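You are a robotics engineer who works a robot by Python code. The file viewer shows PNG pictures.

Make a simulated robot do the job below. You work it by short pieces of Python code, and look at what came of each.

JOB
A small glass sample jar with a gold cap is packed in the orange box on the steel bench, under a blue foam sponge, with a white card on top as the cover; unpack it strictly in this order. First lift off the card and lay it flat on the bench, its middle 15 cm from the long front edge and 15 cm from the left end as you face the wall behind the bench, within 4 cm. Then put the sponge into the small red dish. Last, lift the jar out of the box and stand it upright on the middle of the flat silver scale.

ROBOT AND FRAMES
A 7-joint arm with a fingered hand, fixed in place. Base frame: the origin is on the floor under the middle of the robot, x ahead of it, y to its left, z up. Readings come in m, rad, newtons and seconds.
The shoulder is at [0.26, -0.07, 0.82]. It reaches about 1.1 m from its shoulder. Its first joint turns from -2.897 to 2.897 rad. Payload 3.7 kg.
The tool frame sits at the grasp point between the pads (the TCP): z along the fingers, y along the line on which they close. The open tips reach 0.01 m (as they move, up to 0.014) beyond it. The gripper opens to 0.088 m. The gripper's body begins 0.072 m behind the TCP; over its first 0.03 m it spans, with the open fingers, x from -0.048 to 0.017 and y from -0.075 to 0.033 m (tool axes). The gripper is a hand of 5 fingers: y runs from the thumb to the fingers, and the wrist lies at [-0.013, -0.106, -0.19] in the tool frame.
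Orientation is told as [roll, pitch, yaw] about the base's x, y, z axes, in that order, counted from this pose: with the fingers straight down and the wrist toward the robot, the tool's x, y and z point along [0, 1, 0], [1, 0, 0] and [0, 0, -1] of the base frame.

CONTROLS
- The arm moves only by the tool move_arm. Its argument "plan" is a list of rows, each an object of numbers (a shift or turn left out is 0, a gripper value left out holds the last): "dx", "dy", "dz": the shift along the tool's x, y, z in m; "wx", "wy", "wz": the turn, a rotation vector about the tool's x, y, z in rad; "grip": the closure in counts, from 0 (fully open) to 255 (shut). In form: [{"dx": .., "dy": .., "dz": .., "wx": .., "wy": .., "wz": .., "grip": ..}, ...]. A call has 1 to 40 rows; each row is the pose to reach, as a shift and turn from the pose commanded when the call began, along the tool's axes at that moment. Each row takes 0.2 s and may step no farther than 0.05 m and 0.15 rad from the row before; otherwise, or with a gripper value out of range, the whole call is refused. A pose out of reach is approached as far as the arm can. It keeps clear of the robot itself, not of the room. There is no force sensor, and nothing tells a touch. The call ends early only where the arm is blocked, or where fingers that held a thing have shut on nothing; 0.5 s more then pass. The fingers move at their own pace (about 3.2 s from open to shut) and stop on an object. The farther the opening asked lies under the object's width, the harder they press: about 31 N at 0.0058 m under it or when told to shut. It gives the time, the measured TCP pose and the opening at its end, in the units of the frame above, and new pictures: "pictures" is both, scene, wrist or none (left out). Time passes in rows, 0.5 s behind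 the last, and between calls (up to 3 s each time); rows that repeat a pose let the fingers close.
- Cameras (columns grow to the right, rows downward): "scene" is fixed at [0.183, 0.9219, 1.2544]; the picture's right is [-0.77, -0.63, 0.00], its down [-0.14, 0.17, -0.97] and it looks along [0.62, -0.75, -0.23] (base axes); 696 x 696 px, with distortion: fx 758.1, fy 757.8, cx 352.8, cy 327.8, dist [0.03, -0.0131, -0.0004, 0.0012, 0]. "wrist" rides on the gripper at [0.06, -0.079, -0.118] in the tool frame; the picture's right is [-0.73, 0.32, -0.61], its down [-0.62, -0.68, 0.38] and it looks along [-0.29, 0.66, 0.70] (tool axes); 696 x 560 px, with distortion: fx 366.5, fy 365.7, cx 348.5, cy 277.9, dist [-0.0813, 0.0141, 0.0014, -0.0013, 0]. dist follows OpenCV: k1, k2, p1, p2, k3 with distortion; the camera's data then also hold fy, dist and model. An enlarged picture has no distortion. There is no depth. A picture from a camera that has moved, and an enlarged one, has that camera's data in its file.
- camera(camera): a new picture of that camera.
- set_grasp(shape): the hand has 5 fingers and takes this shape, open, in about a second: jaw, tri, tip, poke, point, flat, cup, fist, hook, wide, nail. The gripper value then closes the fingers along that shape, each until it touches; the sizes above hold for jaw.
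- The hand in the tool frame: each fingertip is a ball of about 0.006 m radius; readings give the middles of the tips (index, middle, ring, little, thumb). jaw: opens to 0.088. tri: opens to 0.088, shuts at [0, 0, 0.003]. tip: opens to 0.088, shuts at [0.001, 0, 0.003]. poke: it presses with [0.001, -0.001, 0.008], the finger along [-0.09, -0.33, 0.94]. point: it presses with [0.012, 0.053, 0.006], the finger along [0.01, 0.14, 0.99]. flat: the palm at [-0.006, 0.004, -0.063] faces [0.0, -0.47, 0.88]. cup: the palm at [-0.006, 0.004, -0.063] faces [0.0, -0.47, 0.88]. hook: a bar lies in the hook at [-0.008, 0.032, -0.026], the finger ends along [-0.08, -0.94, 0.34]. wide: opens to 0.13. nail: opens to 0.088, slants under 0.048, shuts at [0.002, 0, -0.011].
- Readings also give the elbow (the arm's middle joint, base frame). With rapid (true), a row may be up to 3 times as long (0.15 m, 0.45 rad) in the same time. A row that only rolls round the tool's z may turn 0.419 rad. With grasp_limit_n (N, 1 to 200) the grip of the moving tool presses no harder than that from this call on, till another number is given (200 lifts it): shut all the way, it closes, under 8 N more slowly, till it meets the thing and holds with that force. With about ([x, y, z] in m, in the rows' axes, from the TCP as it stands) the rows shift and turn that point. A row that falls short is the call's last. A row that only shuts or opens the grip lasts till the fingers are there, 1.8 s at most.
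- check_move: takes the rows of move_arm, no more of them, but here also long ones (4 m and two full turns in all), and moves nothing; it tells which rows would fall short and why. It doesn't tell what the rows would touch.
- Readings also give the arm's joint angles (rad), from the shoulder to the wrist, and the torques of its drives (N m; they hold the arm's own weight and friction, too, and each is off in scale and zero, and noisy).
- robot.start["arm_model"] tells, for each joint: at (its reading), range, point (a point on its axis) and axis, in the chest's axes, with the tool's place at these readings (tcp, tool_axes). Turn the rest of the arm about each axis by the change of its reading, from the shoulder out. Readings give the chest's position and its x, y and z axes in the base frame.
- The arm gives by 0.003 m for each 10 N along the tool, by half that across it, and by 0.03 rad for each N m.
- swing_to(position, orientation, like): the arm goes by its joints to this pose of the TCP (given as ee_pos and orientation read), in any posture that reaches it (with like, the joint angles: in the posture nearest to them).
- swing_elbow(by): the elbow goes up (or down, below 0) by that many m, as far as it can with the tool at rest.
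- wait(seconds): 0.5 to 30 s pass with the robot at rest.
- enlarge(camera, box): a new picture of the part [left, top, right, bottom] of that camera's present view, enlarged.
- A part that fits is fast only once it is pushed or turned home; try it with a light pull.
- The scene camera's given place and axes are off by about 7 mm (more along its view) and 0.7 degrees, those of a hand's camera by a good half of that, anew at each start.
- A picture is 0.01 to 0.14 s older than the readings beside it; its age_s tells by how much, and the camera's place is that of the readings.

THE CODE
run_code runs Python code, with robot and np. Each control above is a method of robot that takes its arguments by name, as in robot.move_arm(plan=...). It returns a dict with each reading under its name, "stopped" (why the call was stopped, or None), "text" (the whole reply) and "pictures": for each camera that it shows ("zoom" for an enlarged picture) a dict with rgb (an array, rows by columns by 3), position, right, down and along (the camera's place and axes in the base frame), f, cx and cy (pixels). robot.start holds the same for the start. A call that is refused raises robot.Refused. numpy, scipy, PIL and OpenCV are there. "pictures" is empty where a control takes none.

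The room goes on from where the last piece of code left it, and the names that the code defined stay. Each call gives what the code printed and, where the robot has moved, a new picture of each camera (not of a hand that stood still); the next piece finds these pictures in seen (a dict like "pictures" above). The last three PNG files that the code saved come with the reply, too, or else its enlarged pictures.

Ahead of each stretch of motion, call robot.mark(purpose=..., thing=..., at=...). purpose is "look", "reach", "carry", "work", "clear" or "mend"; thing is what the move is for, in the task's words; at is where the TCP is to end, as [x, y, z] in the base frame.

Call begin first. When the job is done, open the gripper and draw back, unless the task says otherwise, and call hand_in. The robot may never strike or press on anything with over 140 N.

Request:
begin()

```text
The code runs in /workdir/runs/start0.
t: 0.0
ee_pos: [0.4648, 0.1064, 1.2122]
orientation: [0.001, 0.0, 0.001]
grip_width: 0.0874
shape: jaw
fingertips: [[0.0046, 0.0488, 0.0026], [-0.0086, 0.0512, 0.0027], [-0.0234, 0.0496, 0.0003], [-0.0361, 0.0484, -0.016], [-0.0001, -0.0504, 0.001]]
joint angles: [0.007, -0.634, 0.374, 1.801, -0.002, 1.328, 0.368]
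joint torques: [-0.29, 7.76, -2.51, -9.55, -0.23, -0.58, -0.01]
elbow: [0.0151, -0.0568, 1.2168]
chest position: [0.2591, -0.0008, 0.8196]
chest axes: [[1.0, 0.0, -0.0005], [0.0, 1.0, 0.0001], [0.0005, -0.0001, 1.0]]
at 0 s; pictures: scene, wrist
```

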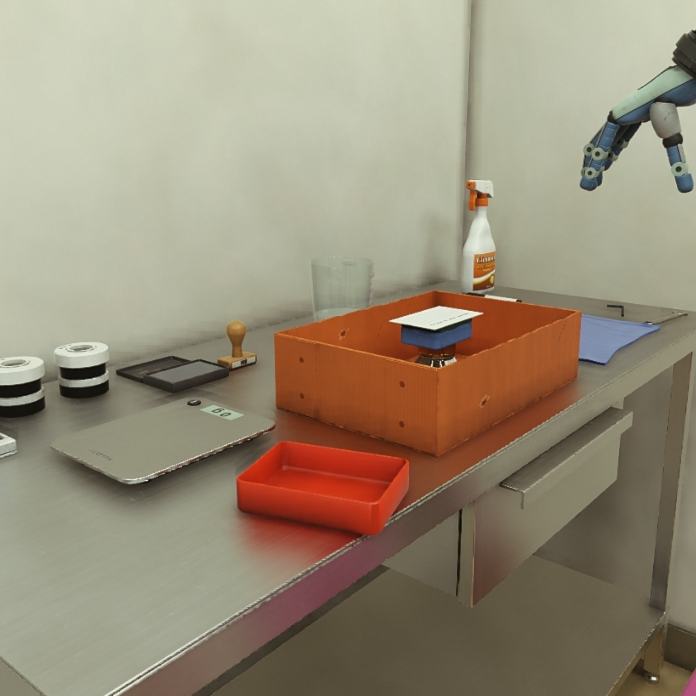

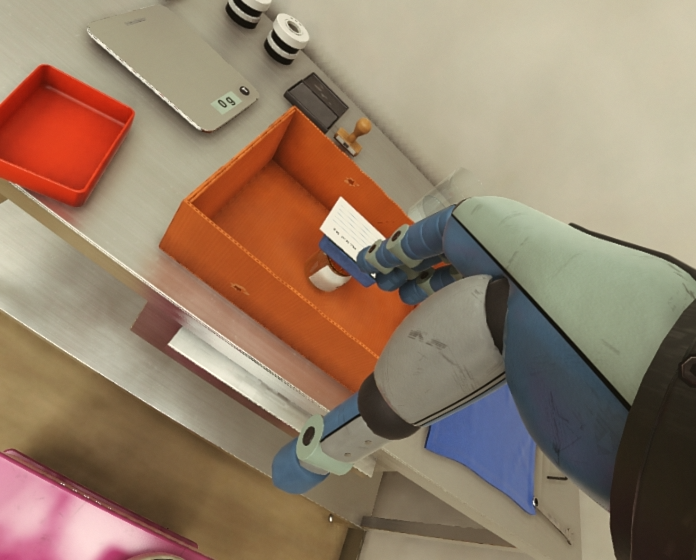

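```python
import json
from PIL import Image
for k,v in robot.start.items():
    if k!='pictures': print(k, v)
for k,p in robot.start['pictures'].items():
    print(k,{a:(b if a!='rgb' else b.shape) for a,b in p.items()})
S0=robot.start['pictures']['scene'];W0=robot.start['pictures']['wrist']
z1=robot.enlarge(camera='scene',box=[370,280,500,410])['pictures']['zoom']
z2=robot.enlarge(camera='wrist',box=[285,180,415,310])['pictures']['zoom']
print({a:(b if a!='rgb' else b.shape) for a,b in z1.items()})
```

```text
stopped None
text t: 0.0
ee_pos: [0.4648, 0.1064, 1.2122]
orientation: [0.001, 0.0, 0.001]
grip_width: 0.0874
shape: jaw
fingertips: [[0.0046, 0.0488, 0.0026], [-0.0086, 0.0512, 0.0027], [-0.0234, 0.0496, 0.0003], [-0.0361, 0.0484, -0.016], [-0.0001, -0.0504, 0.001]]
joint angles: [0.007, -0.634, 0.374, 1.801, -0.002, 1.328, 0.368]
joint torques: [-0.29, 7.76, -2.51, -9.55, -0.23, -0.58, -0.01]
elbow: [0.0151, -0.0568, 1.2168]
chest position: [0.2591, -0.0008, 0.8196]
chest axes: [[1.0, 0.0, -0.0005], [0.0, 1.0, 0.0001], [0.0005, -0.0001, 1.0]]
t 0.0
ee_pos [0.4648, 0.1064, 1.2122]
orientation [0.001, 0.0, 0.001]
grip_width 0.0874
shape jaw
fingertips [[0.0046, 0.0488, 0.0026], [-0.0086, 0.0512, 0.0027], [-0.0234, 0.0496, 0.0003], [-0.0361, 0.0484, -0.016], [-0.0001, -0.0504, 0.001]]
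joint angles [0.007, -0.634, 0.374, 1.801, -0.002, 1.328, 0.368]
joint torques [-0.29, 7.76, -2.51, -9.55, -0.23, -0.58, -0.01]
elbow [0.0151, -0.0568, 1.2168]
chest position [0.2591, -0.0008, 0.8196]
chest axes [[1.0, 0.0, -0.0005], [0.0, 1.0, 0.0001], [0.0005, -0.0001, 1.0]]
arm_model {'at': [0.00628, -0.63425, 0.3728, 1.80153, -0.00105, 1.3275, 0.36757], 'range': [[-2.86234, 2.86234], [-1.46608, 2.05949], [-2.56563, 2.56563], [0.03491, 2.56563], [-2.86234, 2.86234], [-2.00713, 2.00713], [-3.00197, 3.00197]], 'point': [[-0.0004, -0.0699, -0.1595], [-0.0004, -0.0699, 0.0005], [-0.0834, -0.0694, 0.1131], [-0.2455, -0.0531, 0.3991], [-0.1477, -0.0033, 0.484], [0.0964, 0.0949, 0.5835], [0.1386, 0.0949, 0.5276]], 'axis': [[0.0005, -0.0001, -1.0], [0.0064, 1.0, -0.0001], [-0.593, 0.0038, 0.8052], [-0.2873, 0.9332, -0.2161], [0.8678, 0.349, 0.3536], [-0.2869, 0.9331, -0.217], [0.6028, -0.0003, -0.7979]], 'slides': [False, False, False, False, False, False, False], 'tcp': [0.2026, 0.1074, 0.3938], 'tool_axes': [[-0.0002, 1.0, -0.0005], [1.0, 0.0002, 0.0012], [0.0012, -0.0005, -1.0]]}
scene {'position': array([0.183 , 0.9219, 1.2544]), 'right': array([-0.7736, -0.6336,  0.    ]), 'down': array([-0.1433,  0.175 , -0.9741]), 'along': array([ 0.6172, -0.7536, -0.2262]), 'f': 758.1, 'cx': 352.8, 'cy': 327.8, 'fy': 757.8, 'dist': array([ 0.03  , -0.0131, -0.0004,  0.0012,  0.    ]), 'model': 'radial', 'age_s': 0.11, 'rgb': (696, 696, 3)}
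wrist {'position': array([0.384 , 0.1666, 1.3299]), 'right': array([ 0.3224, -0.7255,  0.608 ]), 'down': array([-0.6815, -0.6237, -0.3829]), 'along': array([ 0.6569, -0.2908, -0.6956]), 'f': 366.5, 'cx': 348.5, 'cy': 277.9, 'fy': 365.7, 'dist': array([-0.0813,  0.0141,  0.0014, -0.0013,  0.    ]), 'model': 'radial', 'age_s': 0.103, 'rgb': (560, 696, 3)}
{'position': array([0.183 , 0.9219, 1.2544]), 'right': array([-0.7736, -0.6336,  0.    ]), 'down': array([-0.1433,  0.175 , -0.9741]), 'along': array([ 0.6172, -0.7536, -0.2262]), 'f': 4058.6, 'cx': -91.4, 'cy': 255.7, 'age_s': 0.11, 'rgb': (696, 696, 3)}
at 0 s; pictures: 002_zoom.png, 003_zoom.png
```

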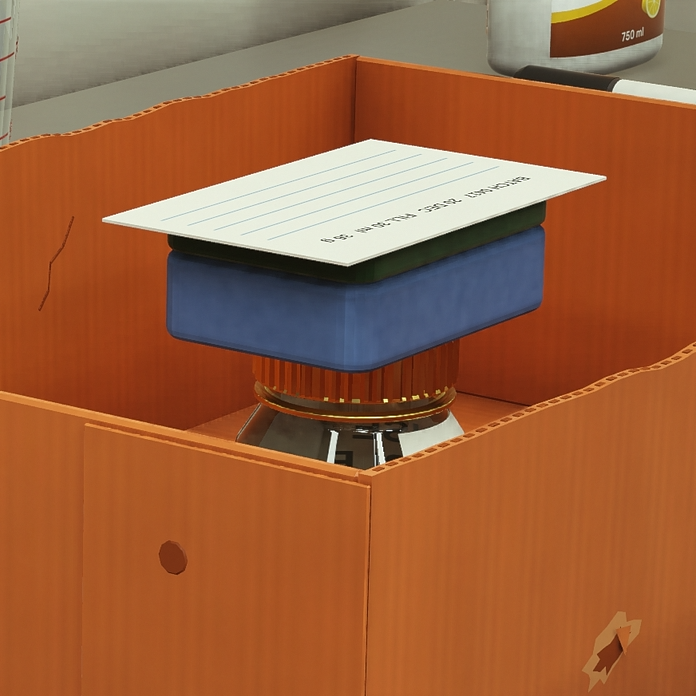

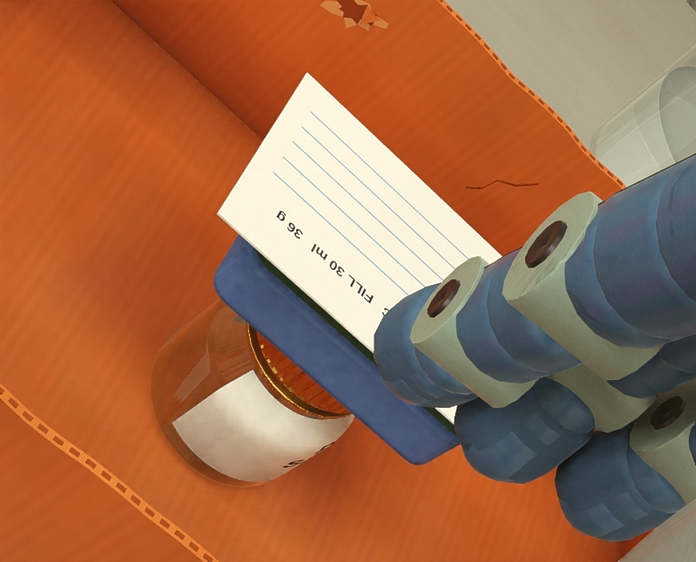

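```python
import cv2
from scipy.spatial.transform import Rotation as Rot
from scipy.optimize import least_squares
np.set_printoptions(precision=4,suppress=True)
def Kof(p): return np.array([[p['f'],0,p['cx']],[0,p.get('fy',p['f']),p['cy']],[0,0,1.]])
def Rof(p): return np.array([p['right'],p['down'],p['along']]).T
def ray(p,uv):
    d=np.array(p.get('dist',np.zeros(5)),float)
    n=cv2.undistortPointsIter(np.array([[uv]],float),Kof(p),d,None,None,(3,100,1e-10))[0,0]
    v=Rof(p)@np.array([n[0],n[1],1]);return np.array(p['position']),v/np.linalg.norm(v)
def proj(p,X):
    X=np.atleast_2d(np.array(X,float));c=(X-p['position'])@Rof(p)
    return cv2.projectPoints(c,np.zeros(3),np.zeros(3),Kof(p),np.array(p.get('dist',np.zeros(5)),float))[0][:,0]
def tri(*obs):
    A=np.zeros((3,3));b=np.zeros(3);rs=[ray(p,uv) for p,uv in obs]
    for o,v in rs:
        M=np.eye(3)-np.outer(v,v);A+=M;b+=M@o
    X=np.linalg.solve(A,b)
    return X,[float(np.linalg.norm(np.cross(X-o,v))) for o,v in rs]
def onz(p,uv,z):
    o,v=ray(p,uv);return o+v*(z-o[2])/v[2]
def zoom(c,b): return robot.enlarge(camera=c,box=b)['pictures']['zoom']
print(tri((z1,(103,219)),(z2,(307,72))))
print(tri((z1,(349,264)),(z2,(217,213))))
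z3=zoom('scene',[220,390,440,610])
z4=zoom('scene',[40,310,290,560])
z5=zoom('wrist',[0,0,270,220])
```

```text
(array([0.7867, 0.1008, 1.0237]), [0.005076940764334178, 0.005076940764334277])
(array([0.7109, 0.1011, 1.0236]), [0.004957620081612534, 0.004957620081612929])
at 0 s; pictures: 004_zoom.png, 005_zoom.png, 006_zoom.png
```

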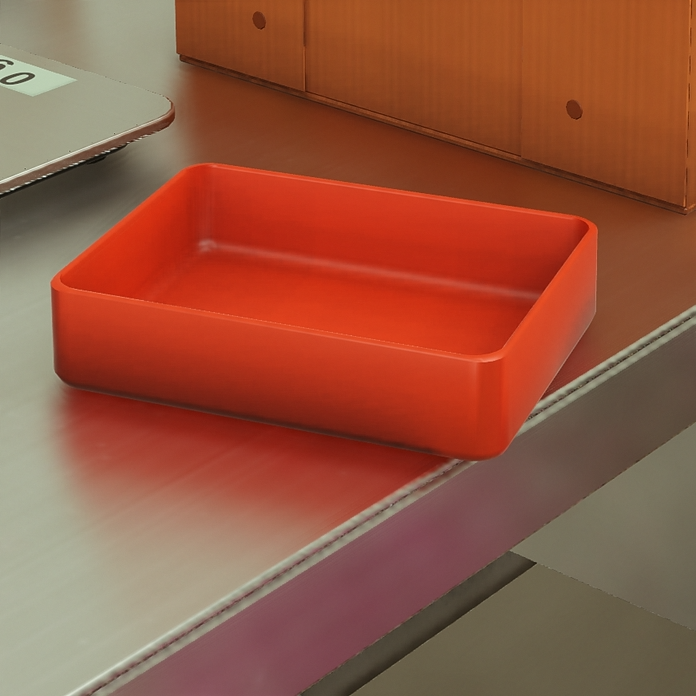

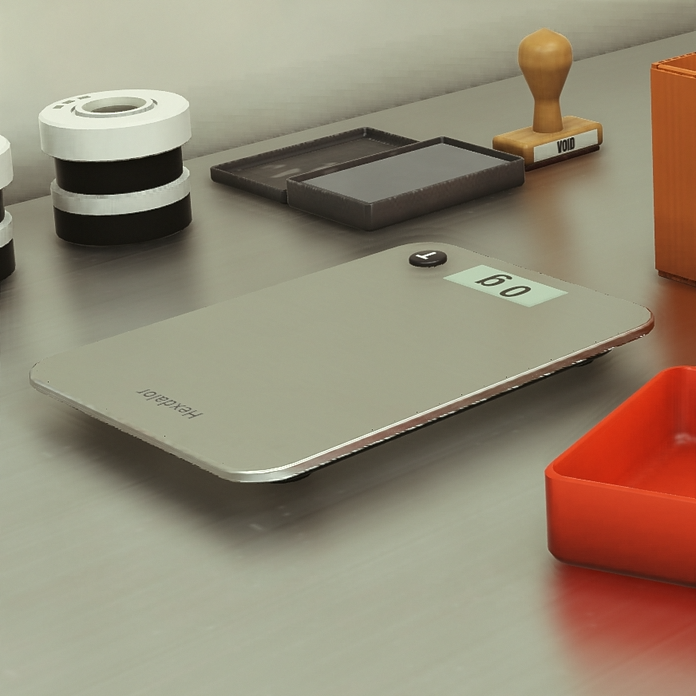

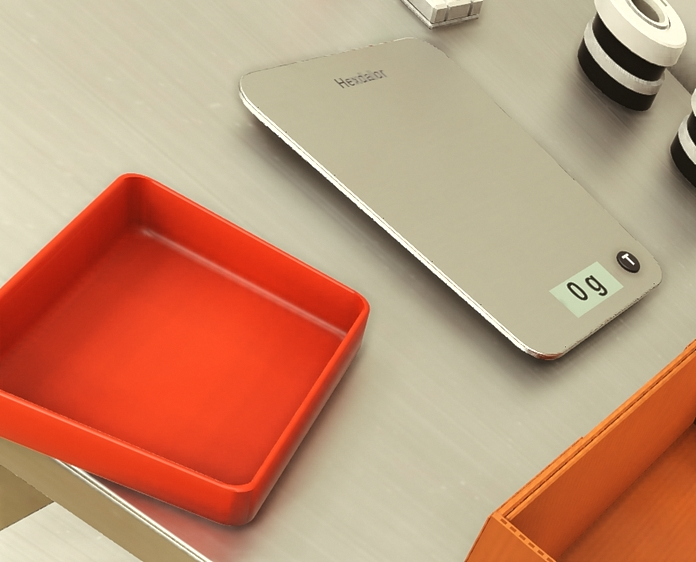

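```python
z6=zoom('scene',[260,270,460,470])
z7=zoom('wrist',[150,60,400,260])
z8=zoom('scene',[0,496,200,696])
```

```text
at 0 s; pictures: 007_zoom.png, 008_zoom.png, 009_zoom.png
```

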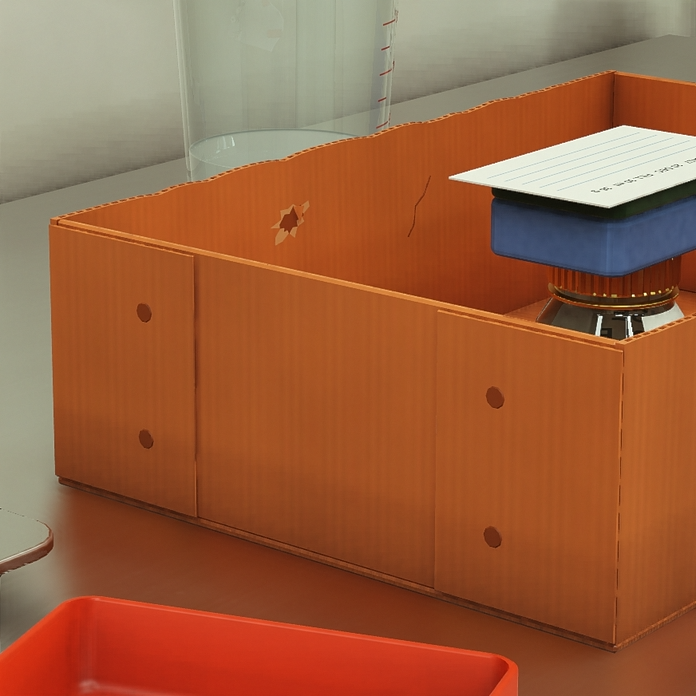

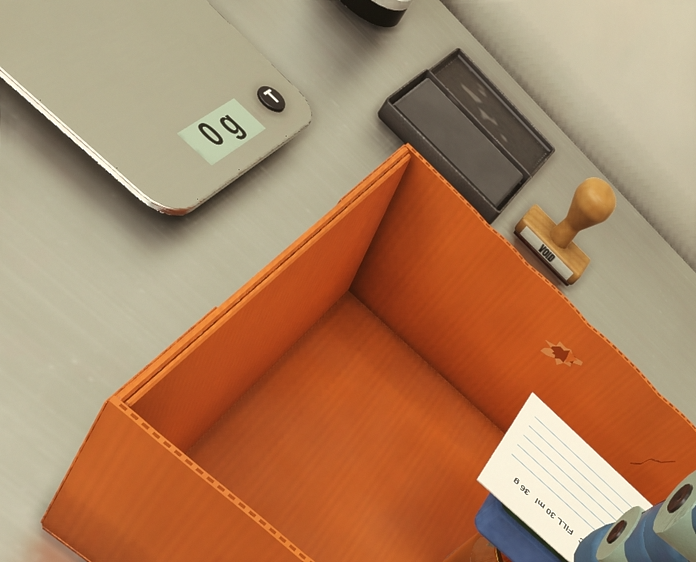

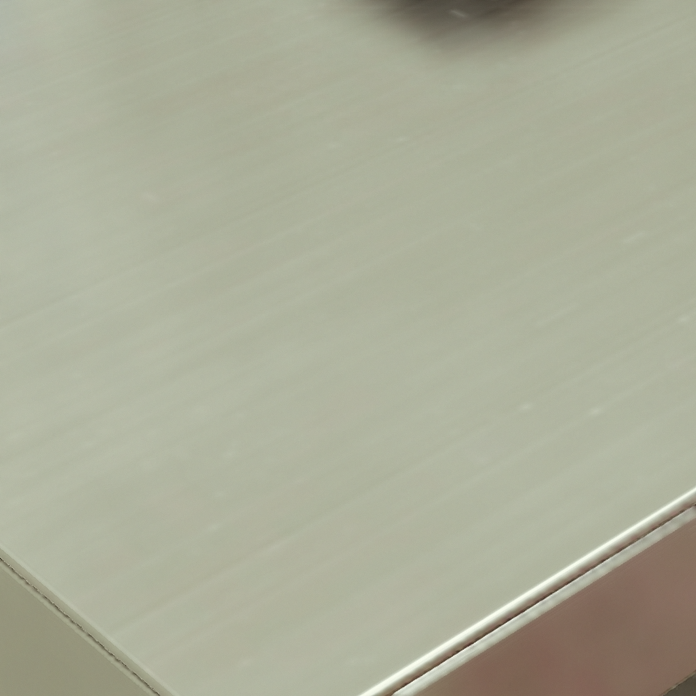

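```python
z9=zoom('scene',[556,80,696,220])
z10=zoom('scene',[536,260,696,420])
z11=zoom('wrist',[400,380,620,560])
```

```text
at 0 s; pictures: 010_zoom.png, 011_zoom.png, 012_zoom.png
```

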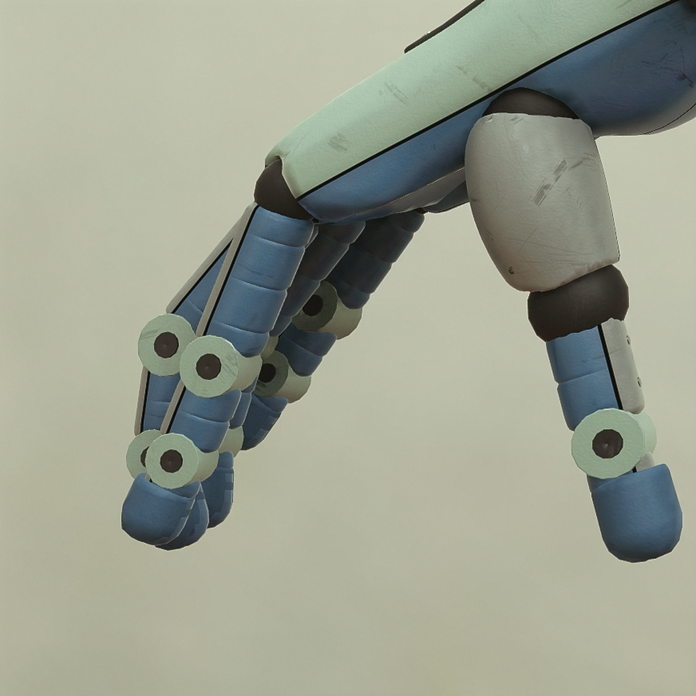

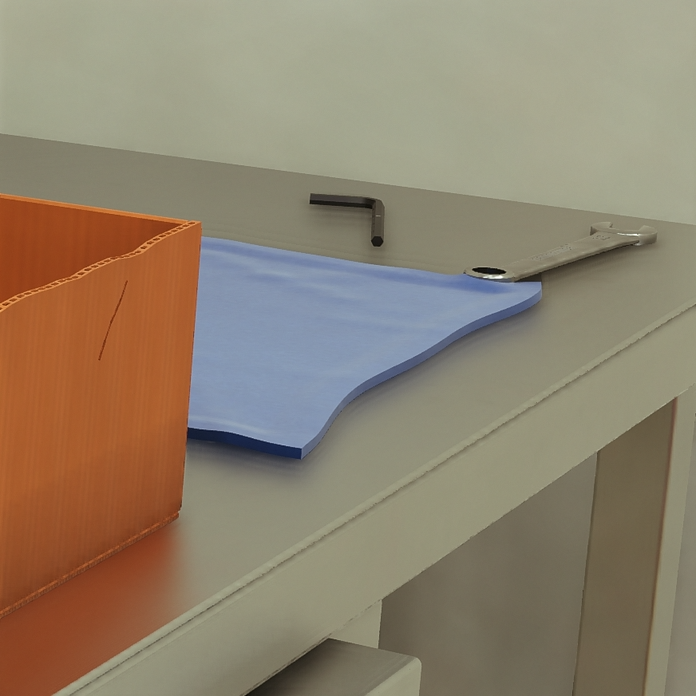

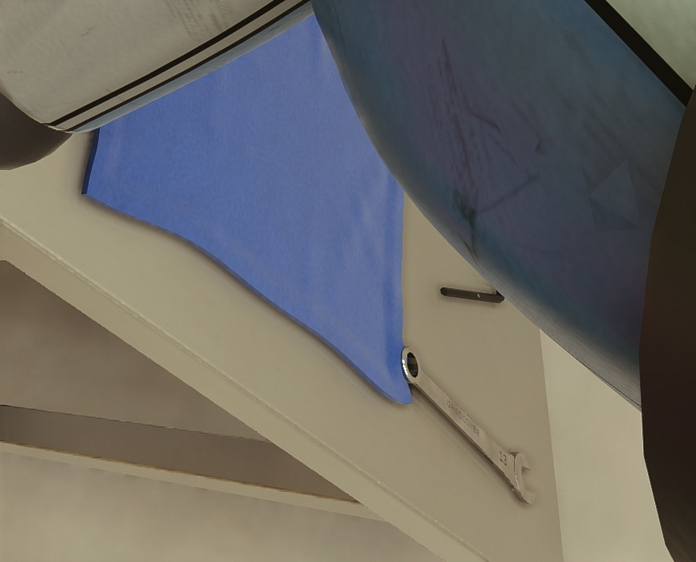

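```python
R0=np.array([[0,1,0],[1,0,0],[0,0,-1.]]).T
def Rtool(o): return Rot.from_euler('xyz',o).as_matrix()@R0
st=robot.start
Rt0=Rtool(st['orientation']);P0=np.array(st['ee_pos'])
tips=P0+np.array(st['fingertips'])@Rt0.T
print(proj(z9,tips));print(proj(W0,tips));print(proj(z2,tips))
z12=zoom('wrist',[250,390,380,520])
print(proj(z12,tips))
def show(p,pts,name,lines=()):
    im=np.ascontiguousarray(p['rgb']).copy()
    if len(pts):
        for u in proj(p,pts): cv2.circle(im,(int(round(u[0])),int(round(u[1]))),3,(255,0,255),-1)
    for L in lines:
        u=proj(p,L);cv2.polylines(im,[np.round(u).astype(np.int32)],False,(0,255,0),1,cv2.LINE_AA)
    Image.fromarray(im).save(name)
show(z9,tips,'a.png');show(z12,tips,'b.png');show(z2,tips,'c.png')
```

```text
[[177.2762 562.2257]
 [190.4471 559.8623]
 [224.2482 546.5374]
 [256.6779 471.0376]
 [660.161  570.0712]]
[[366.2074 262.8595]
 [385.4506 276.021 ]
 [407.3103 293.901 ]
 [446.8855 299.5427]
 [292.8192 464.0405]]
[[ 416.9605  359.5071]
 [ 499.3811  415.9171]
 [ 593.3468  492.6771]
 [ 764.8427  517.1923]
 [  98.6849 1237.8893]]
[[ 559.9718 -519.4974]
 [ 638.0531 -466.0574]
 [ 727.0717 -393.3386]
 [ 889.5386 -370.1141]
 [ 258.453   312.6393]]
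at 0 s; pictures: a.png, b.png, c.png
```

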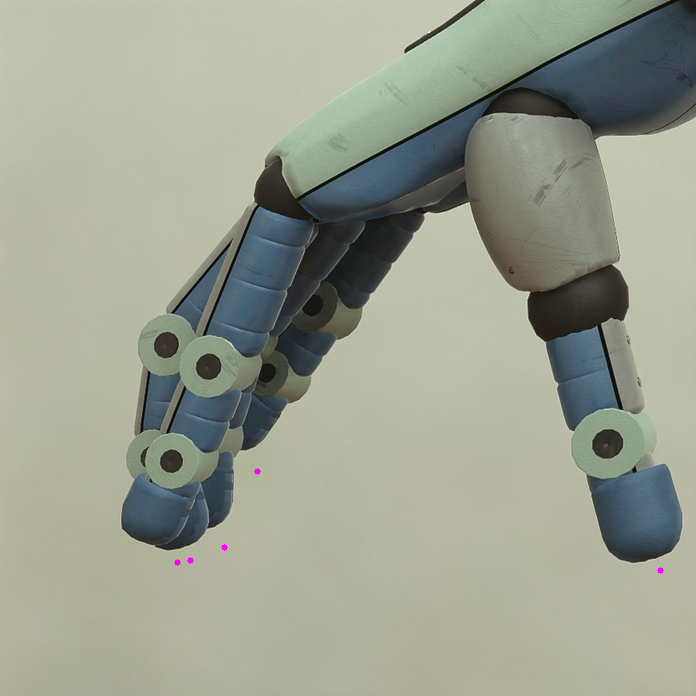

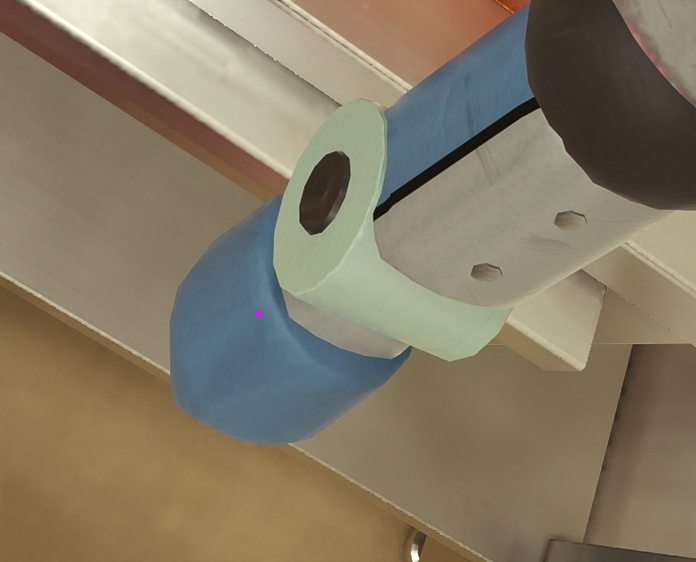

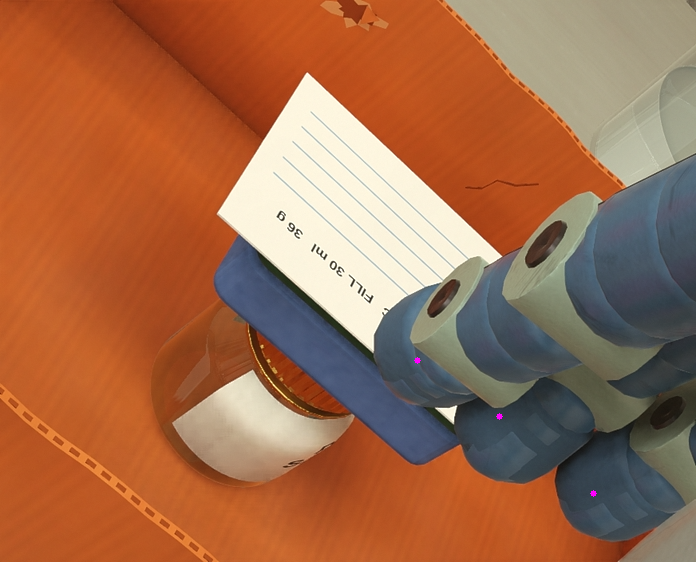

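```python
def tag(p,cam,Rt=None):
    p['cam']=cam;p['Rt']=Rt;return p
for p in (S0,z1,z3,z4,z6,z8,z9,z10): tag(p,'s')
for p in (W0,z2,z5,z7,z11,z12): tag(p,'w',Rt0)
def corr(p,x=None):
    x=CAL if x is None else x
    q=dict(p);R=Rof(p)
    e=x[:6] if p['cam']=='s' else x[6:12]
    q['position']=np.array(p['position'])+R@e[:3]
    R=R@Rot.from_rotvec(e[3:]).as_matrix()
    q['right'],q['down'],q['along']=R.T
    return q
F={
'cA':[(z1,(103,219)),(z2,(307,72))],
'cB':[(z1,(349,264)),(z2,(217,213))],
'bFL':[(z6,(51,219)),(z7,(408,144))],
'bNL':[(z6,(624,343)),(z7,(110,400))],
'bNLb':[(z6,(615,650)),(z7,(42,527))],
'hole':[(z6,(290,220)),(z7,(561,353))],
'T':[(z4,(428,256)),(z7,(271,97))],
'd1':[(z4,(443,278)),(z7,(235,99))],
'd2':[(z4,(482,265)),(z7,(266,127))],
'd3':[(z4,(568,293)),(z7,(210,165))],
'd4':[(z4,(530,307)),(z7,(179,133))],
'knob':[(z4,(546,53)),(z7,(594,199))],
'cr1':[(z1,(73,216)),(z2,(538,184))],
'cr2':[(z1,(40,310)),(z2,(466,188))],
'cloth':[(z10,(302,449)),(z11,(87,193))],
'ring':[(z10,(488,271)),(z11,(412,365))],
'allen':[(z10,(377,241)),(z11,(443,291))],
'thj':[(z9,(607,443)),(z12,(324,192))],
'ij1':[(z9,(208,367)),(z2,(546,243))],
'ij2':[(z9,(170,460)),(z2,(444,297))],
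}
KN=[(z9,(153,515),tips[0],.0015),(z9,(640,525),tips[4],.0015),(z12,(262,350),tips[4],.002),(z2,(412,365),tips[0],.002),(z2,(497,440),tips[1],.002),(z2,(598,500),tips[2],.002)]
LEV=[('cA','cB',.0004),('bFL','bNL',.001),('d1','d3',.0004),('d2','d4',.0004)]
def perr(p,uv,X):
    o,v=ray(p,uv);c=np.cross(X-o,v);return c,np.linalg.norm(X-o)
def bundle():
    names=list(F)
    def res(x):
        r=list(x[:3]/[.005,.005,.009])+list(x[3:6]/.009)+list(x[6:9]/[.003,.003,.005])+list(x[9:12]/.006)
        P={}
        for n in names:
            obs=[(corr(p,x),uv) for p,uv in F[n]]
            X=tri(*obs)[0];P[n]=X
            for p,uv in obs:
                c,d=perr(p,uv,X);r+=list(c/(d*2.0/p['f']+.0002))
        for p,uv,X,s in KN: r+=list(perr(corr(p,x),uv,X)[0]/s)
        for a,b,s in LEV: r.append((P[a][2]-P[b][2])/s)
        r.append((P['allen'][2]-.0025-P['bNLb'][2])/.002)
        return np.array(r)
    s=least_squares(res,np.zeros(12),x_scale=.005,loss='soft_l1',diff_step=None)
    print(s.x,s.cost);print(np.sqrt(np.diag(np.linalg.inv(s.jac.T@s.jac))))
    return s.x
CAL=bundle()
PT={}
for n in F:
    X,e=tri(*[(corr(p),uv) for p,uv in F[n]]);PT[n]=X;print(n,X,np.round(e,4))
```

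```text
[ 0.0016  0.0004 -0.0023 -0.0107  0.0016  0.0014 -0.0003 -0.0007  0.0024
 -0.0016  0.0003  0.0001] 3.7860627814146017
[0.0039 0.0025 0.0073 0.0023 0.0041 0.0027 0.0012 0.001  0.002  0.0034
 0.0044 0.0039]
cA [0.7884 0.0983 1.0153] [0.0002 0.0002]
cB [0.7125 0.0985 1.015 ] [0.0001 0.0001]
bFL [0.8816 0.2284 1.0085] [0.0001 0.0001]
bNL [0.6211 0.2293 1.0087] [0. 0.]
bNLb [0.6214 0.2291 0.9022] [0.0001 0.0001]
hole [0.8793 0.0886 0.9814] [0. 0.]
T [0.9451 0.3177 0.9219] [0.0002 0.0002]
d1 [0.9214 0.3285 0.9194] [0. 0.]
d2 [0.9211 0.3056 0.9199] [0.0004 0.0004]
d3 [0.8608 0.3062 0.9196] [0.0002 0.0002]
d4 [0.862  0.3286 0.9197] [0.0005 0.0005]
knob [1.072  0.125  0.9647] [0.0003 0.0003]
cr1 [ 0.8793 -0.0105  0.9828] [0.0001 0.0001]
cr2 [0.8789 0.0058 0.9576] [0.0001 0.0001]
cloth [ 0.6139 -0.2553  0.906 ] [0.0003 0.0003]
ring [ 0.6518 -0.5729  0.9103] [0.0002 0.0002]
allen [ 0.7224 -0.6273  0.9047] [0.0001 0.0001]
thj [0.4206 0.1143 1.2279] [0. 0.]
ij1 [0.5024 0.1194 1.2423] [0.0001 0.0001]
ij2 [0.5099 0.1177 1.2226] [0. 0.]
at 0 s; pictures: none, as the robot has not moved
```

```python
ZB=0.902
c1,c2=corr(z1),corr(z2)
card=np.array([onz(c1,u,1.0152) for u in [(103,219),(349,264),(607,177),(371,139)]]);print('card',card,card.mean(0),np.linalg.norm(card-np.roll(card,1,0),axis=1))
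print('front',[onz(corr(z8),u,ZB) for u in [(385,696),(696,503)]],[onz(corr(z10),u,ZB) for u in [(65,696),(696,310)]],[onz(corr(z3),u,ZB) for u in [(85,696),(696,313)]])
print('front w',[onz(corr(z11),u,ZB) for u in [(0,220),(490,561)]],[onz(corr(z5),u,ZB) for u in [(207,561)]])
print('left',[onz(corr(z8),u,ZB) for u in [(0,556),(162,696)]])
print('box',onz(corr(z10),(201,221),1.0086),onz(corr(z6),(615,70),1.0086))
# dish
for a,b in [((200,164),(367,303)),((52,282),(130,174)),((595,222),(245,490))]:
    print('dish',tri((corr(z3),a),(corr(z5),b)))
print(onz(corr(z3),(492,360),.942))
print('scale',[onz(corr(z4),u,.9197) for u in [(40,361),(395,246),(450,244),(640,305),(640,325),(290,466),(220,467),(35,380)]])
print('scale w',[onz(corr(z5),u,.9197) for u in [(255,71),(400,39),(435,45),(657,260),(655,287),(565,349),(527,344),(243,92)]])
print('sponge',tri((c1,(352,285)),(c2,(240,238))),tri((c1,(352,371)),(c2,(215,285))),tri((c1,(540,303)),(c2,(418,464))))
```

```text
card [[ 0.7882  0.0984  1.0152]
 [ 0.7118  0.0994  1.0152]
 [ 0.7119 -0.0275  1.0152]
 [ 0.7885 -0.029   1.0152]] [0.7501 0.0353 1.0152] [0.1274 0.0763 0.1269 0.0766]
front [array([0.5744, 0.6914, 0.902 ]), array([0.5737, 0.6171, 0.902 ])] [array([0.573 , 0.0337, 0.902 ]), array([ 0.5666, -0.5908,  0.902 ])] [array([0.574, 0.571, 0.902]), array([0.5735, 0.2965, 0.902 ])]
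front w [array([ 0.574 , -0.2018,  0.902 ]), array([ 0.5734, -0.6738,  0.902 ])] [array([0.5771, 0.3158, 0.902 ])]
left [array([0.6702, 0.7174, 0.902 ]), array([0.607 , 0.7179, 0.902 ])]
box [ 0.62   -0.1597  1.0086] [ 0.8801 -0.163   1.0086]
dish (array([0.7338, 0.3658, 0.9354]), [0.00011024489337493009, 0.00011024489337478785])
dish (array([0.7   , 0.4645, 0.9358]), [0.0011107668038795558, 0.0011107668038797698])
dish (array([0.5993, 0.3194, 0.9354]), [0.0004303923470444668, 0.00043039234704425996])
[0.5572 0.4291 0.942 ]
scale [array([0.9719, 0.5012, 0.9197]), array([0.9745, 0.3141, 0.9197]), array([0.9561, 0.2954, 0.9197]), array([0.8245, 0.2965, 0.9197]), array([0.8069, 0.314 , 0.9197]), array([0.8049, 0.4975, 0.9197]), array([0.8242, 0.5144, 0.9197]), array([0.9545, 0.5134, 0.9197])]
scale w [array([0.8293, 0.5112, 0.9197]), array([0.9498, 0.5108, 0.9197]), array([0.9732, 0.5016, 0.9197]), array([0.9739, 0.3074, 0.9197]), array([0.947 , 0.2928, 0.9197]), array([0.8289, 0.2944, 0.9197]), array([0.8087, 0.3098, 0.9197]), array([0.8094, 0.5013, 0.9197])]
sponge (array([0.7193, 0.0868, 1.0065]), [0.0004369241627488774, 0.0004369241627488912]) (array([0.7227, 0.0797, 0.9817]), [0.00011855210913210591, 0.00011855210913235337]) (array([ 0.7206, -0.0091,  0.9823]), [0.00014138834335214893, 0.00014138834335214185])
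at 0 s; pictures: none, as the robot has not moved
```

```python
def rrect(c,a,b,r,yaw,z):
    pts=[]
    for k,(sx,sy) in enumerate([(1,1),(-1,1),(-1,-1),(1,-1)]):
        for t in np.linspace(0,np.pi/2,7)+k*np.pi/2:
            pts.append([sx*(a/2-r)+r*np.cos(t),sy*(b/2-r)+r*np.sin(t)])
    pts.append(pts[0]);pts=np.array(pts)@np.array([[np.cos(yaw),np.sin(yaw)],[-np.sin(yaw),np.cos(yaw)]])+c[:2]
    return np.c_[pts,np.full(len(pts),z)]
def circ(c,r,z): return rrect(np.array(c),2*r,2*r,r,0,z)
cc=np.array([.7501,.0353])
L=[rrect(cc,.062,.1,.006,0,z) for z in (.983,1.006)]+[circ(cc,.024,.9815),circ(cc,.024,.965),circ(cc,.029,.953),circ(cc,.029,.91)]
show(c1,[],'a.png',L);show(c2,[],'b.png',L)
zr=.9355
e={'near':[(72,292),(470,360)],'far':[(215,163),(582,217)],'left':[(54,277),(186,168)],'right':[(505,352),(597,228)]}
for k,v in e.items():
    q=[onz(corr(z3),u,zr) for u in v];print(k,q,np.degrees(np.arctan2(*(q[0]-q[1])[[1,0]])))
dc=np.array([.650,.393])
show(corr(z3),[],'c.png',[rrect(dc,.15,.11,.01,np.radians(19),z) for z in (zr,.904)])
CP=P0.copy();CR=Rtool([0,0,0])
def row(P,R,g=None):
    d=CR.T@(np.array(P)-CP);w=Rot.from_matrix(CR.T@R).as_rotvec()
    r=dict(zip(['dx','dy','dz','wx','wy','wz'],map(float,np.r_[d,w])))
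    if g is not None:r['grip']=float(g)
    return r
Y=lambda d:Rtool([0,0,np.radians(d)])
W=[([.75,.039,1.07],0),([.75,.039,1.018],0),([.75,.039,1.08],0),([.723,.572,1.05],0),([.723,.572,.912],0),([.723,.572,1.05],0),([.75,.039,1.08],0),([.75,.039,1.0],0),([.75,.039,1.08],0),([.65,.393,1.05],109),([.65,.393,.925],109),([.65,.393,1.05],109),([.75,.039,1.08],20),([.75,.039,.94],20),([.75,.039,1.09],20),([.89,.404,1.09],20),([.89,.404,.955],20)]
print(robot.check_move(plan=[row(p,Y(a)) for p,a in W])['text'])
```

```text
near [array([0.6924, 0.4642, 0.9355]), array([0.57  , 0.4228, 0.9355])] 18.662391403214595
far [array([0.7305, 0.3618, 0.9355]), array([0.6042, 0.3193, 0.9355])] 18.621223944076675
left [array([0.7047, 0.4603, 0.9355]), array([0.7351, 0.3714, 0.9355])] 108.87838929414744
right [array([0.5652, 0.4125, 0.9355]), array([0.5953, 0.3234, 0.9355])] 108.66868683937331
every row is in reach
fingertips at the last pose, as now bent (base frame): [[0.933, 0.426, 0.954], [0.939, 0.414, 0.953], [0.943, 0.4, 0.956], [0.946, 0.387, 0.972], [0.842, 0.388, 0.955]]
at 0 s; pictures: scene, wrist, a.png, b.png, c.png
```

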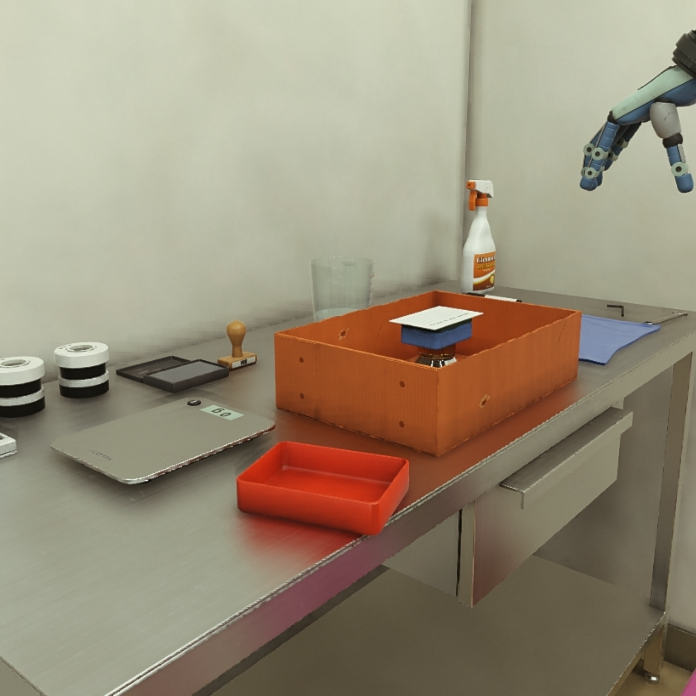

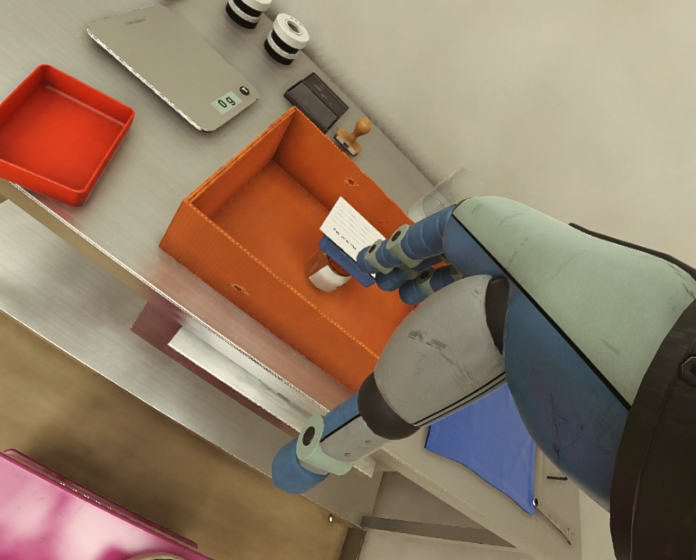

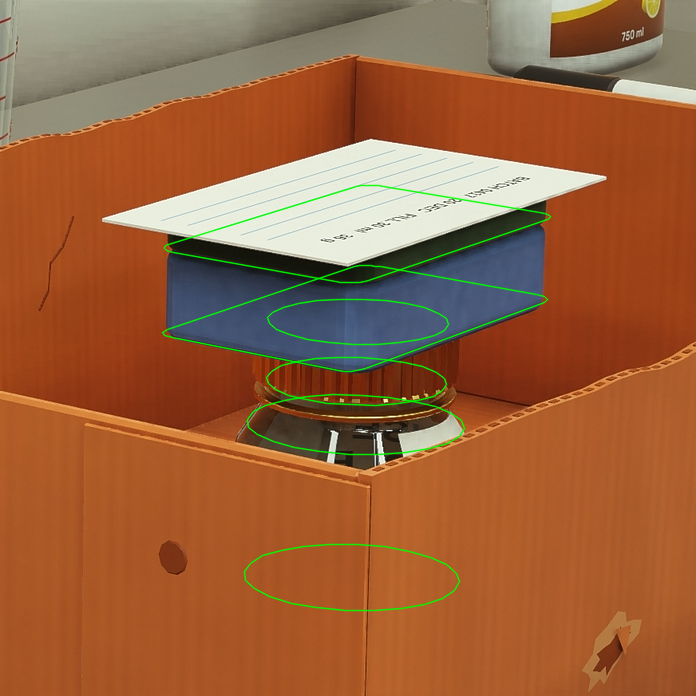

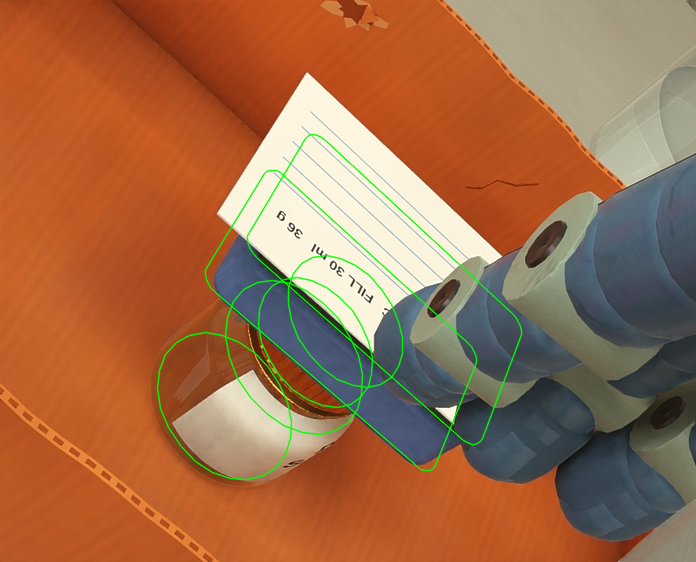

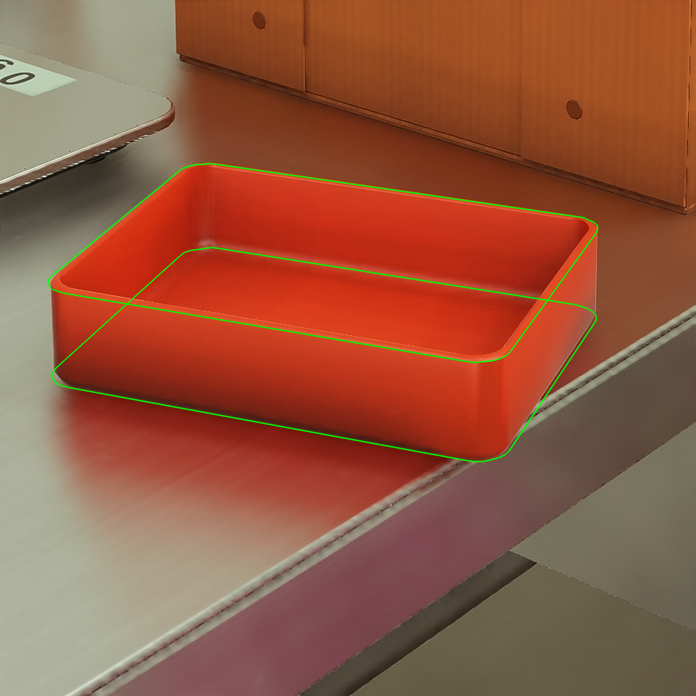

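```python
from scipy.interpolate import BSpline
from scipy.spatial.transform import Slerp
def path(ctrl,R1=None,vmax=.042,wmax=.13,rspan=(0,1),grip=None,gspan=(0,1),nmin=2):
    """smooth B-spline from the commanded pose through control points; eased at both ends"""
    C=np.vstack([CP]+[np.array(c,float) for c in ctrl]);k=min(2,len(C)-1)
    kn=np.r_[[0]*k,np.linspace(0,1,len(C)-k+1),[1]*k]
    Q=BSpline(kn,C,k)(np.linspace(0,1,1000));s=np.r_[0,np.cumsum(np.linalg.norm(np.diff(Q,axis=0),axis=1))];s/=s[-1]
    R1=CR if R1 is None else R1
    sl=Slerp([0,1],Rot.from_matrix([CR,R1]))
    def ease(t,a=.25):
        t=np.clip(t,0,1);v=1/(1-a)
        return np.where(t<a,v*t*t/(2*a),np.where(t>1-a,1-v*(1-t)**2/(2*a),v*(t-a/2)))
    for n in range(nmin,80):
        t=np.linspace(0,1,n+1);u=ease(t)
        P=np.array([np.interp(u,s,Q[:,i]) for i in range(3)]).T
        Rs=sl(np.clip(ease((t-rspan[0])/(rspan[1]-rspan[0]),.2),0,1))
        if np.linalg.norm(np.diff(P,axis=0),axis=1).max()<=vmax and (Rs[:-1].inv()*Rs[1:]).magnitude().max()<=wmax:break
    out=[]
    for i in range(1,n+1):
        g=None if grip is None else grip[0]+(grip[1]-grip[0])*np.clip((t[i]-gspan[0])/(gspan[1]-gspan[0]),0,1)
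        out.append((P[i],Rs[i].as_matrix(),None if g is None else round(g)))
    return out
def go(ps,**kw):
    global CP,CR,last
    last=robot.move_arm(plan=[row(*p) for p in ps],**kw)
    if last['stopped']:
        print('STOPPED',last['stopped']);CP=np.array(last['ee_pos']);CR=Rtool(last['orientation'])
    else: CP=np.array(ps[-1][0],float);CR=ps[-1][1]
    print(len(ps),'rows; cmd',CP);print(last['text'].split('chest position')[0])
    return last
def tipsw(r=None):
    r=last if r is None else r
    return np.array(r['ee_pos'])+np.array(r['fingertips'])@Rtool(r['orientation']).T
robot.mark(purpose='reach',thing='white card',at=[.750,.039,1.019])
go(path([[.75,.039,1.17],[.75,.039,1.045]]))
za=tag(zoom('scene',[370,240,500,370]),'s');zb=tag(zoom('wrist',[130,160,480,510]),'w')
tipsA=tipsw();print(tipsA,proj(corr(za),tipsA),proj(corr(zb),card))
```

```text
12 rows; cmd [0.75  0.039 1.045]
t: 3.4
ee_pos: [0.7504, 0.0411, 1.0477]
orientation: [0.001, 0.0, 0.001]
grip_width: 0.0874
shape: jaw
fingertips: [[0.0046, 0.0488, 0.0026], [-0.0086, 0.0512, 0.0027], [-0.0234, 0.0496, 0.0003], [-0.0361, 0.0484, -0.016], [-0.0001, -0.0504, 0.001]]
joint angles: [0.093, -0.134, 0.304, 1.916, -0.141, 0.726, 0.297]
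joint torques: [-0.28, -7.74, -0.33, -11.08, -0.16, -0.5, 0.04]
elbow: [0.2373, -0.0539, 1.2869]
joints allow a turn about the tool's z of: [2.269, -2.793]

[[0.7992 0.0458 1.0451]
 [0.8016 0.0326 1.045 ]
 [0.8    0.0177 1.0474]
 [0.7988 0.005  1.0637]
 [0.7    0.041  1.0467]] [[188.1148 284.1041]
 [209.0814 276.1649]
 [245.1777 260.2756]
 [276.2224 195.7461]
 [518.1005 322.2239]] [[257.3566 125.9429]
 [ 87.5809 320.7989]
 [465.7501 553.6722]
 [520.8553 338.216 ]]
at 3 s; pictures: scene, wrist, 017_zoom.png, 018_zoom.png
```

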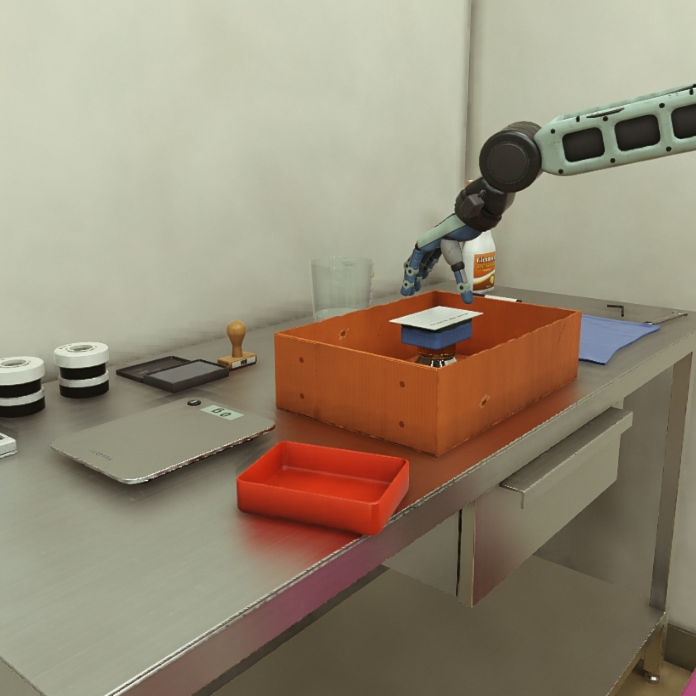

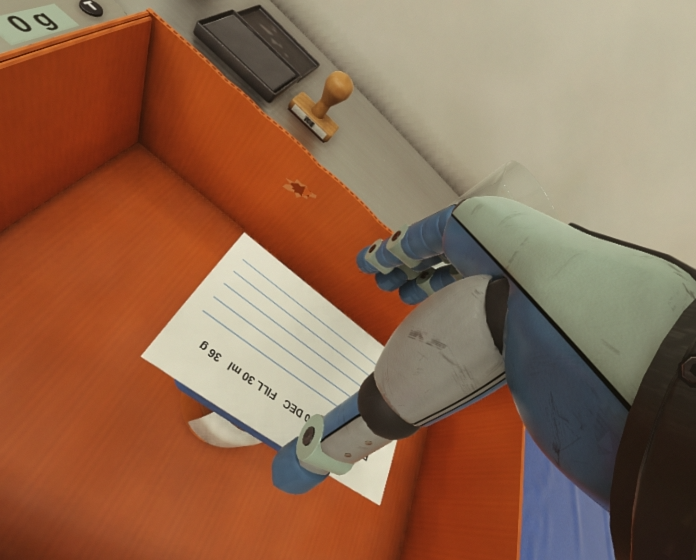

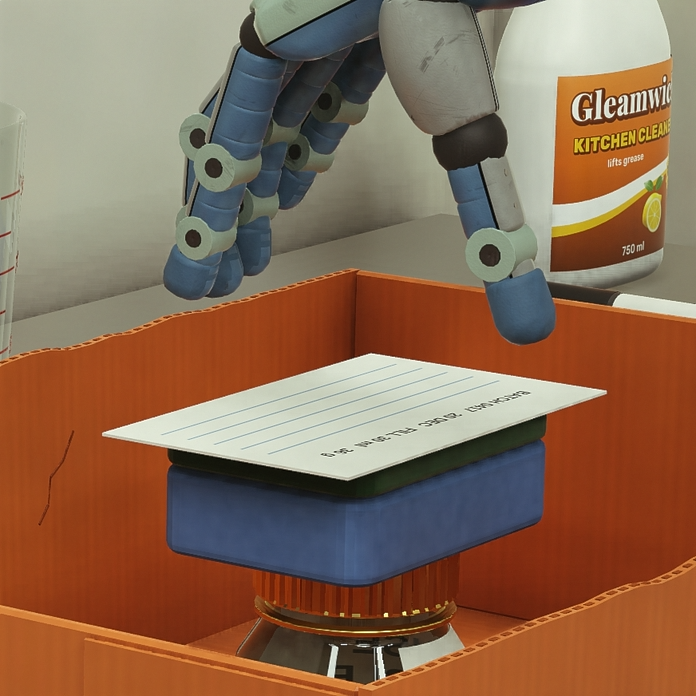

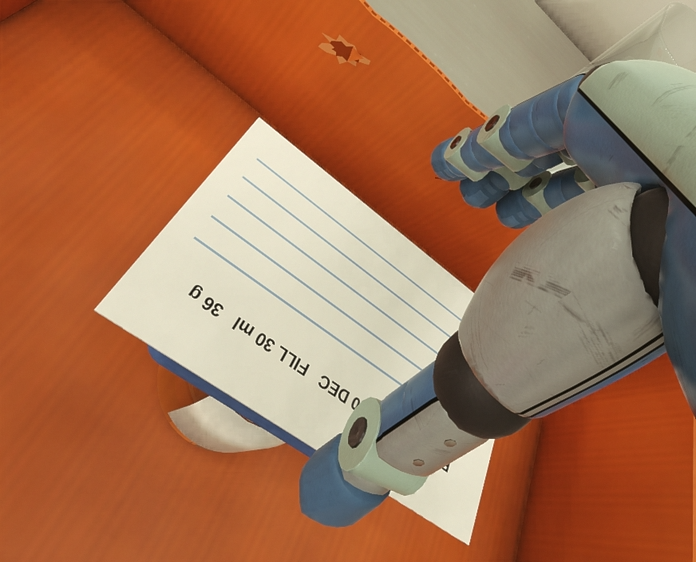

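```python
W1=tag(dict(seen['wrist']),'w')
print(W1['position'],zb['position'],W0['position']-P0, W1['position']-np.array(last['ee_pos']))
zc=tag(zoom('wrist',[0,0,360,290]),'w')
F['cA'].append((zb,(259,118)));F['cB'].append((zb,(95,310)))
F['cC']=[(z1,(607,177)),(zb,(470,545))]
F['hole'].append((zb,(342,49)))
F['thj2']=[(za,(490,255)),(zb,(358,431))]
F['ij12']=[(za,(213,168)),(zb,(492,123))]
F['ij22']=[(za,(193,239)),(zb,(456,143))]
LEV.append(('cA','cC',.0004))
for n in ['T','bFL','knob','d2','d3']: print(n,proj(corr(zc),PT[n]))
CAL=bundle()
for n in F:
    X,e=tri(*[(corr(p),uv) for p,uv in F[n]]);PT[n]=X;print(n,X,np.round(e,4))
for a,b in [('thj','thj2'),('ij1','ij12'),('ij2','ij22')]: print(PT[a]-P0,PT[b]-last['ee_pos'])
```

```text
[0.6703 0.1005 1.168 ] [0.6703 0.1005 1.168 ] [-0.0808  0.0602  0.1177] [-0.0801  0.0594  0.1203]
T [[188.6431  32.9685]]
bFL [[306.8486  48.8399]]
knob [[655.6291 200.6884]]
d2 [[169.1987  70.112 ]]
d3 [[ 30.3182 101.7332]]
[ 0.0051  0.0024 -0.0079 -0.009  -0.0049  0.0014 -0.0004  0.0001  0.0026
  0.0037  0.0008 -0.0031] 6.854590389355067
[0.0035 0.002  0.0035 0.002  0.0029 0.0026 0.0011 0.001  0.0018 0.0017
 0.0027 0.0041]
cA [0.7914 0.0994 1.0148] [0.0001 0.0001 0.0002]
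cB [0.7149 0.0993 1.0143] [0.     0.0001 0.0001]
bFL [0.8847 0.2305 1.008 ] [0.0002 0.0002]
bNL [0.6223 0.2301 1.0077] [0.0001 0.0001]
bNLb [0.623  0.2297 0.9005] [0. 0.]
hole [0.8827 0.0907 0.9812] [0.0002 0.0006 0.0007]
T [0.9485 0.3207 0.9208] [0.0002 0.0002]
d1 [0.9246 0.3314 0.9183] [0. 0.]
d2 [0.9244 0.3083 0.9188] [0.0004 0.0004]
d3 [0.8636 0.3086 0.9183] [0.0002 0.0002]
d4 [0.8647 0.3312 0.9184] [0.0005 0.0005]
knob [1.0772 0.1276 0.9643] [0.0004 0.0004]
cr1 [ 0.8838 -0.0097  0.9822] [0.0002 0.0002]
cr2 [0.8833 0.0067 0.9568] [0.0002 0.0002]
cloth [ 0.618  -0.2568  0.9047] [0.0003 0.0003]
ring [ 0.6581 -0.5759  0.9093] [0.0004 0.0004]
allen [ 0.7295 -0.6307  0.9037] [0.0001 0.0001]
thj [0.4206 0.1141 1.2279] [0.0001 0.0001]
ij1 [0.5027 0.1194 1.2424] [0.0001 0.0001]
ij2 [0.5102 0.1178 1.2226] [0.0002 0.0002]
cC [ 0.7157 -0.0291  1.0143] [0.0003 0.0003]
thj2 [0.708  0.0471 1.0639] [0.0001 0.0001]
ij12 [0.7908 0.0527 1.0786] [0.0002 0.0002]
ij22 [0.7983 0.0508 1.0583] [0.0001 0.0001]
[-0.0442  0.0077  0.0157] [-0.0424  0.006   0.0162]
[0.0379 0.013  0.0302] [0.0404 0.0116 0.0309]
[0.0454 0.0114 0.0104] [0.0479 0.0097 0.0106]
at 3 s; pictures: 020_zoom.png
```

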